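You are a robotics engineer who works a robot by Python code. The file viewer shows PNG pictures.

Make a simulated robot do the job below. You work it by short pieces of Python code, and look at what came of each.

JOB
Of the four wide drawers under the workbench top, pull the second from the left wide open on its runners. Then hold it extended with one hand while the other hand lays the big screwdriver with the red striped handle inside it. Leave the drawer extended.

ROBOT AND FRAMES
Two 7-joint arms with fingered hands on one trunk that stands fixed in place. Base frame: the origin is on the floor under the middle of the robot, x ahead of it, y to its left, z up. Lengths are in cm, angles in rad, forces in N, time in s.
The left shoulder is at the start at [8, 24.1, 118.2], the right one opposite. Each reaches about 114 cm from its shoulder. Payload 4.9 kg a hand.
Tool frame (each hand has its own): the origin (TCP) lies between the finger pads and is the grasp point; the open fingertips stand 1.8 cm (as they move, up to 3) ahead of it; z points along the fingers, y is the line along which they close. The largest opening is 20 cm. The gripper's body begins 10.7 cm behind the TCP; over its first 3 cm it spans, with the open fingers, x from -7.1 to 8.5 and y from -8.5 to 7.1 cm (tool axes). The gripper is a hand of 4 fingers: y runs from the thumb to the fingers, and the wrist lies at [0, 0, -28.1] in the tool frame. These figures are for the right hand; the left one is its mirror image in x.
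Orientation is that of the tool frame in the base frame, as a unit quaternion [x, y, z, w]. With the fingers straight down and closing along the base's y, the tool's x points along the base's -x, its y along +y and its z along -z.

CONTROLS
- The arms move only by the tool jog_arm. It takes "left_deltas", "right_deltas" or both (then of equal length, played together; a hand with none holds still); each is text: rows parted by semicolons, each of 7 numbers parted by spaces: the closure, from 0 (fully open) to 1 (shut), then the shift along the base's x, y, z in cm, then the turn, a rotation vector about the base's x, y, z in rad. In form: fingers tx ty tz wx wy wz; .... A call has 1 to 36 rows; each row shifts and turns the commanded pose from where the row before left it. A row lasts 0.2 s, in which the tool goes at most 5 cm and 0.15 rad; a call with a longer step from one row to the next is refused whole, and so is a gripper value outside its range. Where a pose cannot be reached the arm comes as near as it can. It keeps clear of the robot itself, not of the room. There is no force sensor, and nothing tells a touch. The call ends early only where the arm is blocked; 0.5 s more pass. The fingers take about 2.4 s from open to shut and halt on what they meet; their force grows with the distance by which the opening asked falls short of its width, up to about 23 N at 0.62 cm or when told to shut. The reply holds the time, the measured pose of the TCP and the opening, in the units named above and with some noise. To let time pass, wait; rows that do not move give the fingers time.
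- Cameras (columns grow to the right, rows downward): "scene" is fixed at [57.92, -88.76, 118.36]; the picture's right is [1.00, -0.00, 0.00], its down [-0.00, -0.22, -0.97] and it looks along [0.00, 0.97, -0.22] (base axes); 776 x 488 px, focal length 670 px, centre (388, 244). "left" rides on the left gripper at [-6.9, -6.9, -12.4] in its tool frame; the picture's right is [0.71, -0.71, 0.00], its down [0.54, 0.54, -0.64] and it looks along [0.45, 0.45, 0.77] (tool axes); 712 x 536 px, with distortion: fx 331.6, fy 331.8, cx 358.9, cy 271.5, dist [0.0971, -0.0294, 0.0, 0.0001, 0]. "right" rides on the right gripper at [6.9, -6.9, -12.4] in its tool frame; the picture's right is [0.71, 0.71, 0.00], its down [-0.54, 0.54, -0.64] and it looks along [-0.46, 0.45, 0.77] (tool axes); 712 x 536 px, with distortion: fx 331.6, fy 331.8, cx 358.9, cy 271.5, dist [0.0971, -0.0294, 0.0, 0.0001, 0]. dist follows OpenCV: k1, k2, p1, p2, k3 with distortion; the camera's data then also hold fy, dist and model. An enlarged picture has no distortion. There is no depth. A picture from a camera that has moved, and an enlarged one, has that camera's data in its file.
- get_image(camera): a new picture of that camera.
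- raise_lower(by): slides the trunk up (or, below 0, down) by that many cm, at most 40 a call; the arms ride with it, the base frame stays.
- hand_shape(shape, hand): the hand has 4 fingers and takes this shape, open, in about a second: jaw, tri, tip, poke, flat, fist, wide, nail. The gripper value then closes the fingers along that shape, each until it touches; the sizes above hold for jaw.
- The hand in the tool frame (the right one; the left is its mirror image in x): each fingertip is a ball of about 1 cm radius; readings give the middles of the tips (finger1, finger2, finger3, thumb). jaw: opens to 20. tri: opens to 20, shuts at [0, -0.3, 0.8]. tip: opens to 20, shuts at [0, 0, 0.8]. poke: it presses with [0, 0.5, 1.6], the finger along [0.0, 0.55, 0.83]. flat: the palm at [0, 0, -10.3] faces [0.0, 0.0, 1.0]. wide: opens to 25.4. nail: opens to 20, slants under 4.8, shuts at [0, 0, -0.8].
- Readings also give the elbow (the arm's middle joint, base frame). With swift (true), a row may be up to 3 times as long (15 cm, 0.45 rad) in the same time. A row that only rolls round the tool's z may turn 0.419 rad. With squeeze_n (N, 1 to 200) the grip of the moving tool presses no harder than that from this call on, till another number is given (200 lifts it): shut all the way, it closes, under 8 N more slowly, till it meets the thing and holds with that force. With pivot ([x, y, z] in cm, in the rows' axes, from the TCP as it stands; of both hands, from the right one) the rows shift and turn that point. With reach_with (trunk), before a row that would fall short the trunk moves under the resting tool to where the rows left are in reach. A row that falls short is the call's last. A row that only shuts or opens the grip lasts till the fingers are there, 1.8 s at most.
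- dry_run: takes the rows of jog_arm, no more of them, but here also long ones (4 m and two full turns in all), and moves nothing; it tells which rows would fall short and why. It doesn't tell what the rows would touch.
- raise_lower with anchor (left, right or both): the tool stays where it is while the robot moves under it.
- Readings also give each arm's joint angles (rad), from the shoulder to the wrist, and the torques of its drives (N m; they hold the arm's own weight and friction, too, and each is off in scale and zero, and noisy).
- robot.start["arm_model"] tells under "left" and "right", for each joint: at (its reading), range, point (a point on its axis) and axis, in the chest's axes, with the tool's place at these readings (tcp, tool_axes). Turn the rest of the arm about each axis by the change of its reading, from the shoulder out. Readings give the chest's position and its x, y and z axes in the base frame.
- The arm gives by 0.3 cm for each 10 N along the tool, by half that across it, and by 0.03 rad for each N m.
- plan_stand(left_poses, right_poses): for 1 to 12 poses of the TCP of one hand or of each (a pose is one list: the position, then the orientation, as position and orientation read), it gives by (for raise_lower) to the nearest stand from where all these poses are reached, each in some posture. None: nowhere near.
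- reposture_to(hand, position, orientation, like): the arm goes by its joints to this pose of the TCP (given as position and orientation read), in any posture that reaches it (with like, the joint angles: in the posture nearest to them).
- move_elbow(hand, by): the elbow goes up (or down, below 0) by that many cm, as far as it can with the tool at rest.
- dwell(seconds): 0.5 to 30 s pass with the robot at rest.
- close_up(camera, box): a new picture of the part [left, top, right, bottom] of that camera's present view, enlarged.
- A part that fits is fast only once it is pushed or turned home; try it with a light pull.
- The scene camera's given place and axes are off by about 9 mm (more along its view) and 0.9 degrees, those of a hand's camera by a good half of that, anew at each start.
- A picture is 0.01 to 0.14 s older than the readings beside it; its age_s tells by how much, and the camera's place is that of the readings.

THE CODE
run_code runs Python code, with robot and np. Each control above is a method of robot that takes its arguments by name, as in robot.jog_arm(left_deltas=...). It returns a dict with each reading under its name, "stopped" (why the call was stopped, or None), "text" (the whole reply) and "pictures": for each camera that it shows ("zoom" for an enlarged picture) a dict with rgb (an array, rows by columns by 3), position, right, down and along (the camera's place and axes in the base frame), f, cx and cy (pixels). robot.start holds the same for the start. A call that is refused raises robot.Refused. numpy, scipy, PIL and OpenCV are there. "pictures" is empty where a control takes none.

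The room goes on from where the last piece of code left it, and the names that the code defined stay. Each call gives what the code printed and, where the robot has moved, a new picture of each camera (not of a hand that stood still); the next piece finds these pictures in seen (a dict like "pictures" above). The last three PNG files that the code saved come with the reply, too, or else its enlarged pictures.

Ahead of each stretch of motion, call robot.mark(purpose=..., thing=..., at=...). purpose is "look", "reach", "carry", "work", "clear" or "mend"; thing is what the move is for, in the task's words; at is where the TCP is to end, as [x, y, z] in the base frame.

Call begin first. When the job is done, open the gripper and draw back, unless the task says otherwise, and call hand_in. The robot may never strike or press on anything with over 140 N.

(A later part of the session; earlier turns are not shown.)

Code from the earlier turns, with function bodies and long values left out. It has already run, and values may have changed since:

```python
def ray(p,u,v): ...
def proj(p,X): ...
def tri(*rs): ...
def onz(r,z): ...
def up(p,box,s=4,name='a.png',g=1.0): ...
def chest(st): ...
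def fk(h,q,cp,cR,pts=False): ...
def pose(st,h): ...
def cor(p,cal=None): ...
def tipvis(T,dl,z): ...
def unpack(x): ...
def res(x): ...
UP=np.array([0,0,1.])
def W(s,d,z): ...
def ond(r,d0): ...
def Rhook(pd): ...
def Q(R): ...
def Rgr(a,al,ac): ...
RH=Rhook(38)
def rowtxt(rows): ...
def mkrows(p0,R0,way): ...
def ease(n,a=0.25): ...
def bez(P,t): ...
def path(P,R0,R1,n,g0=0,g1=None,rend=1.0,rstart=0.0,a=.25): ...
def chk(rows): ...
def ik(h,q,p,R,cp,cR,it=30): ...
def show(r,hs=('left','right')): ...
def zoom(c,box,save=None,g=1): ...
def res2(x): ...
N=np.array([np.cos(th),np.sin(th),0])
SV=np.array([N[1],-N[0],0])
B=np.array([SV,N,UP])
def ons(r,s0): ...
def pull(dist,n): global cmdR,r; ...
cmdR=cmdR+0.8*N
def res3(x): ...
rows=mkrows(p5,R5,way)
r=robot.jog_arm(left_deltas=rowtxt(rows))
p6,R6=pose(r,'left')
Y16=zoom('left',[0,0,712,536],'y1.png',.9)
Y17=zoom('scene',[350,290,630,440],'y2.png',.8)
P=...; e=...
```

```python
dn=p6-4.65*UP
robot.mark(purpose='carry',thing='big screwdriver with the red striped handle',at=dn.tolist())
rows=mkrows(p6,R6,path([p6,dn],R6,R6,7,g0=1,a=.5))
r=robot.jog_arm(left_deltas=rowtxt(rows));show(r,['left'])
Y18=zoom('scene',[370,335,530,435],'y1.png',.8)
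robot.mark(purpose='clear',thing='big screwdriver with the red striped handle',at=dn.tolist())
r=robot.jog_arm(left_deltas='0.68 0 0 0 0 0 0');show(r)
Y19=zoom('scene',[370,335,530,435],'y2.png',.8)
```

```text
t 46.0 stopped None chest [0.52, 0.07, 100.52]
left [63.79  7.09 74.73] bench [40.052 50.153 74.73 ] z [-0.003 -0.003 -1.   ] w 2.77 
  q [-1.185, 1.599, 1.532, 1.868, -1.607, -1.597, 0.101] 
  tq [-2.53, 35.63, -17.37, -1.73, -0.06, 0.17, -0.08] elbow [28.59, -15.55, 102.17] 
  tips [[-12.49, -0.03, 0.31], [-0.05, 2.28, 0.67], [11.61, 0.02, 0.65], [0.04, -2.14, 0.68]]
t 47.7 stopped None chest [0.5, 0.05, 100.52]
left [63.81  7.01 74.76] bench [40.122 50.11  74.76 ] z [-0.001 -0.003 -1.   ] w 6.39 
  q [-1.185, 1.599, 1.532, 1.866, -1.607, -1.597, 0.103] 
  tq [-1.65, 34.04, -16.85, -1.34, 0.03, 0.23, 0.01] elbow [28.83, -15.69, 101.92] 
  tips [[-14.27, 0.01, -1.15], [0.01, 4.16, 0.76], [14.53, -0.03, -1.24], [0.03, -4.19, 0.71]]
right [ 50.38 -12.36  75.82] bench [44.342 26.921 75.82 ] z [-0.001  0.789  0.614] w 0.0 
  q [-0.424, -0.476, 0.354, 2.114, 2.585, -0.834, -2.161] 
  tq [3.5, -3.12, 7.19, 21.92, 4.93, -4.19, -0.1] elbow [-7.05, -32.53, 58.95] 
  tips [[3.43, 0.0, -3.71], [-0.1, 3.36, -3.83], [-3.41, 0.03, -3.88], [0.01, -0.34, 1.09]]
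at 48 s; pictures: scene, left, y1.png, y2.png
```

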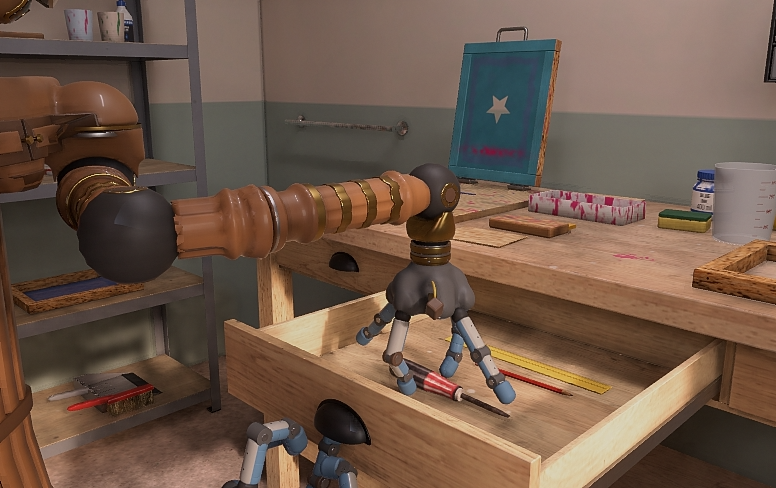

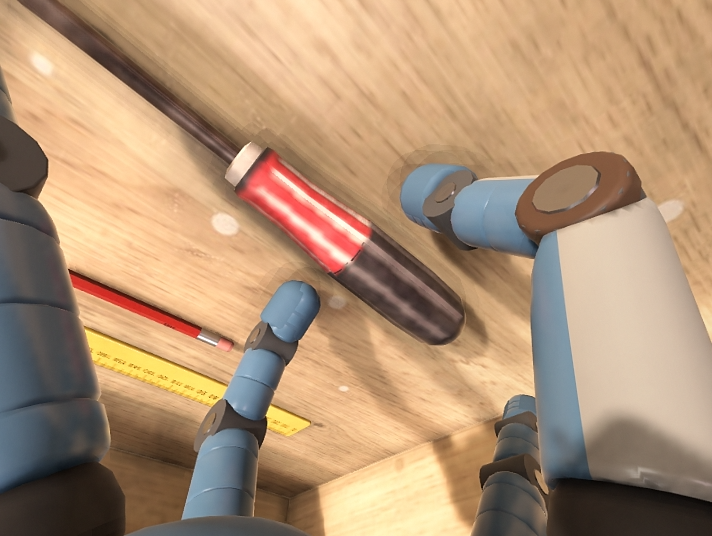

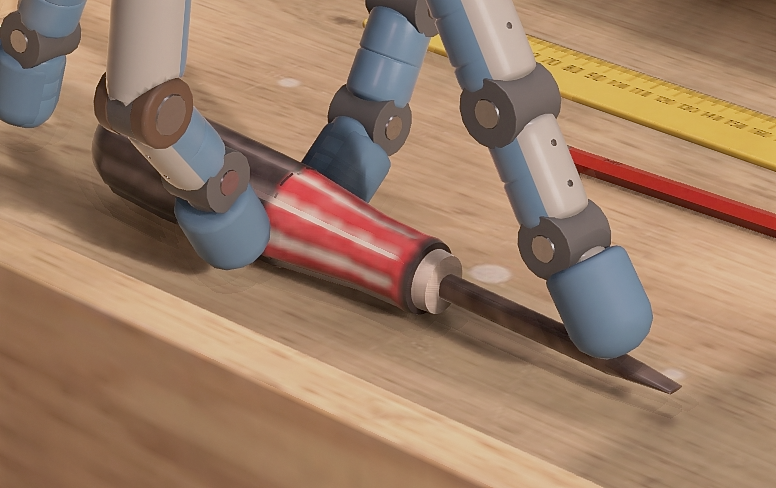

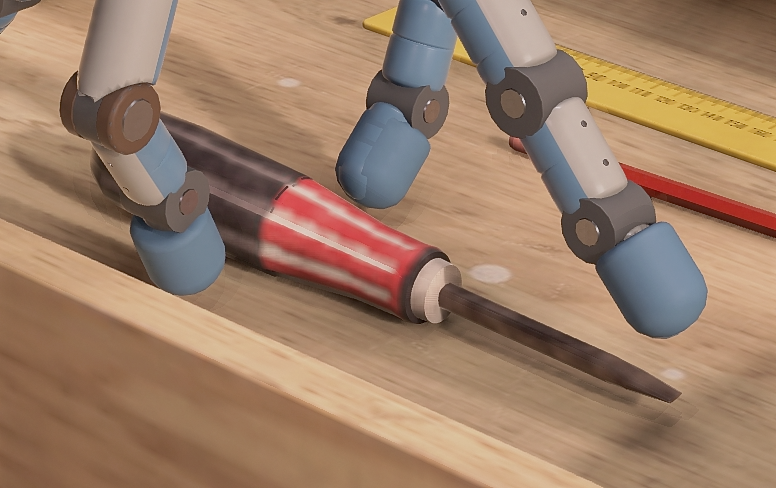

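```python
p7,R7=pose(r,'left')
endL=p7+24*UP-3*SV
wl=path([p7,p7+14*UP,endL],R7,R7,12,g0=.68,g1=0,rstart=.1,a=.4)
rowsL=mkrows(p7,R7,wl);print(chk(rowsL))
robot.mark(purpose='clear',thing='big screwdriver with the red striped handle',at=endL.tolist())
r=robot.jog_arm(left_deltas=rowtxt(rowsL))
endR=cmdR-8*UP-7*N
wr=path([cmdR,cmdR+0.9*N-2.2*UP,cmdR+0.3*N-6.5*UP,endR],RH,RH,11,a=.5)
for g_,p,R in wr: print((B@(p-cmdR)).round(2),end=' ')
rowsR=mkrows(cmdR,RH,wr);print(chk(rowsR))
d=robot.dry_run(right_deltas=rowtxt(rowsR));print(d['text'])
if 'every row' in d['text']:
    robot.mark(purpose='clear',thing='second drawer from the left',at=endR.tolist())
    r=robot.jog_arm(right_deltas=rowtxt(rowsR))
show(r)
Y20=zoom('scene',[210,260,740,488],'y1.png',.85)
Y21=zoom('scene',[520,180,680,280],'y2.png',1)
```

```text
(12, np.float64(2.84), np.float64(0.0))
[-0.    0.09 -0.23] [-0.    0.26 -0.93] [-0.    0.31 -2.07] [-0.   -0.03 -3.48] [-0.   -0.89 -4.91] [-0.   -2.17 -6.08] [-0.   -3.61 -6.91] [-0.   -4.96 -7.46] [ 0.   -6.06 -7.78] [-0.   -6.76 -7.95] [-0. -7. -8.] (11, np.float64(1.73), np.float64(0.0))
every row is in reach
right fingertips at the last pose, as now bent (base frame): [[40.4, -17.5, 65.5], [41.3, -21.4, 68.2], [45.1, -22.4, 65.4], [45.5, -17.2, 68.1]]
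t 54.5 stopped None chest [0.38, -0.15, 100.23]
left [61.53  9.08 98.92] bench [37.047 49.959 98.92 ] z [-0.004 -0.002 -1.   ] w 19.86 
  q [-1.161, 1.873, 1.225, 1.752, -1.944, -1.836, 0.089] 
  tq [-1.75, 33.02, -15.7, -6.01, -0.09, 0.18, -0.03] elbow [28.43, -12.88, 114.75] 
  tips [[-14.27, 0.01, -1.15], [0.03, 10.97, 0.78], [14.59, -0.02, -1.28], [0.02, -10.92, 0.86]]
right [ 44.94 -17.77  67.86] bench [44.327 19.249 67.86 ] z [0.001 0.788 0.616] w 0.0 
  q [-0.229, -0.552, 0.319, 1.969, 2.588, -1.122, -2.166] 
  tq [-0.51, -2.7, 1.13, 14.33, 1.3, -0.71, -0.03] elbow [-11.05, -29.89, 60.43] 
  tips [[3.43, 0.0, -3.71], [-0.1, 3.36, -3.83], [-3.41, 0.03, -3.88], [-0.04, 0.07, 0.82]]
at 55 s; pictures: scene, right, left, y1.png, y2.png
```

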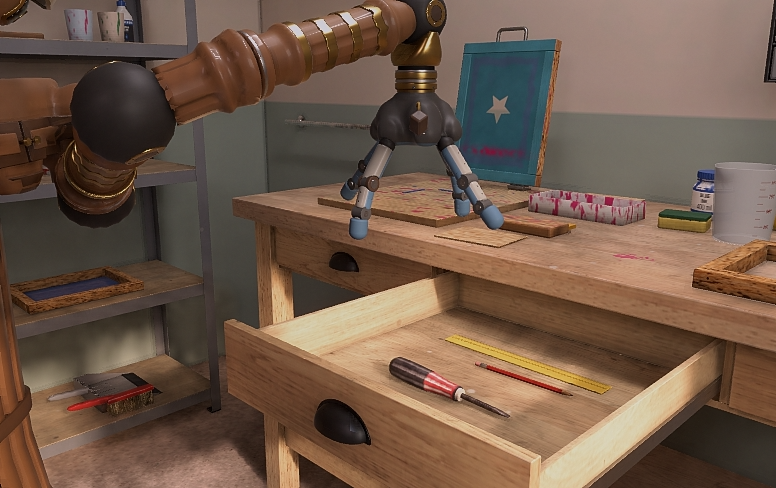

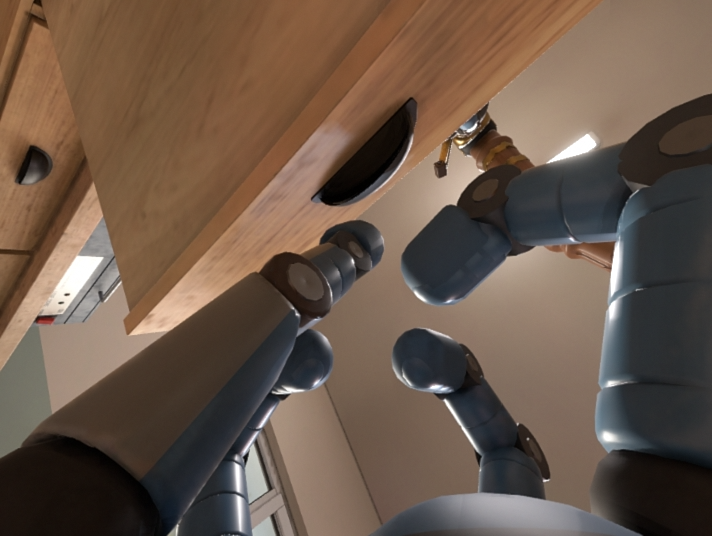

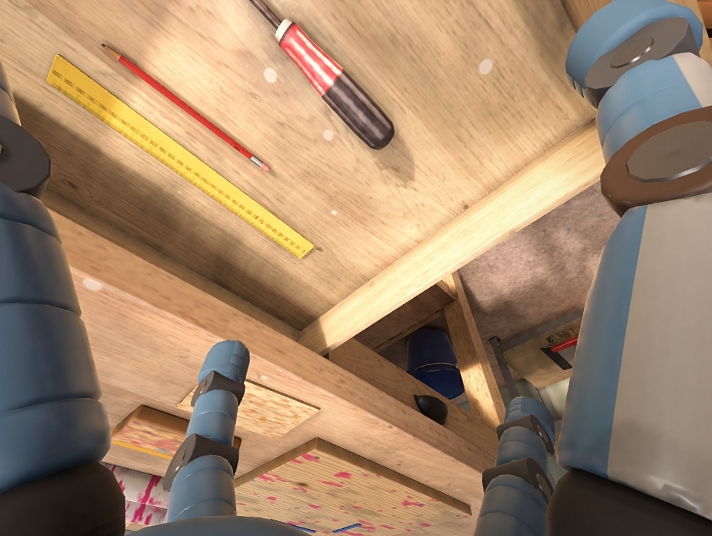

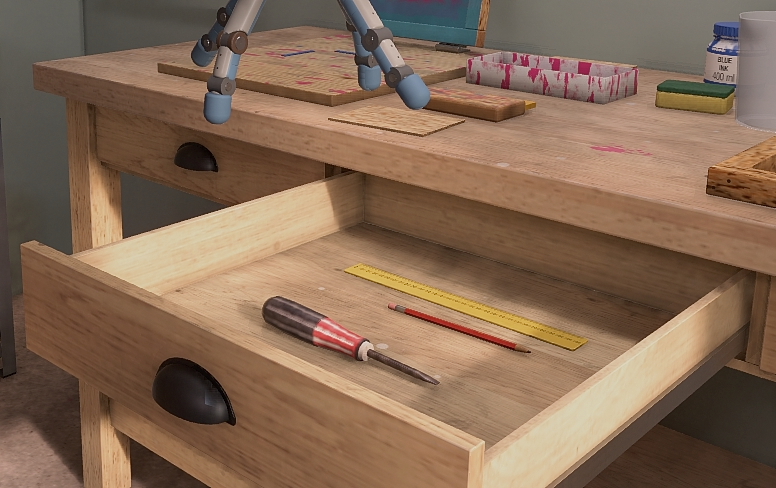

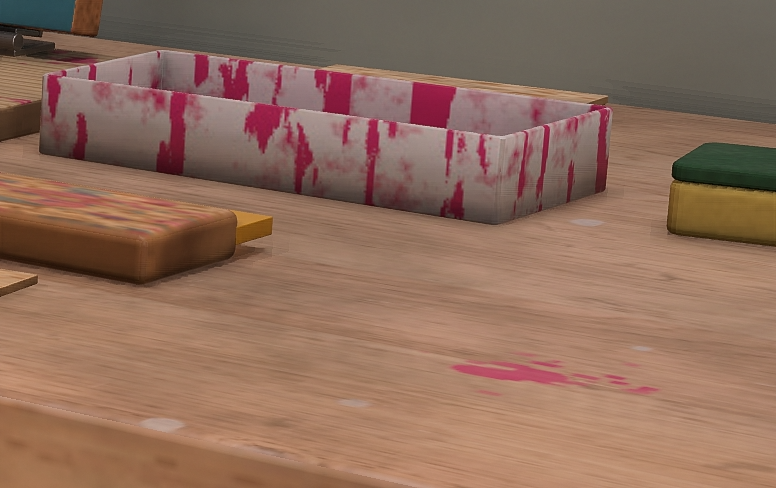

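Request:
hand_in()

```text
Handed in.
```

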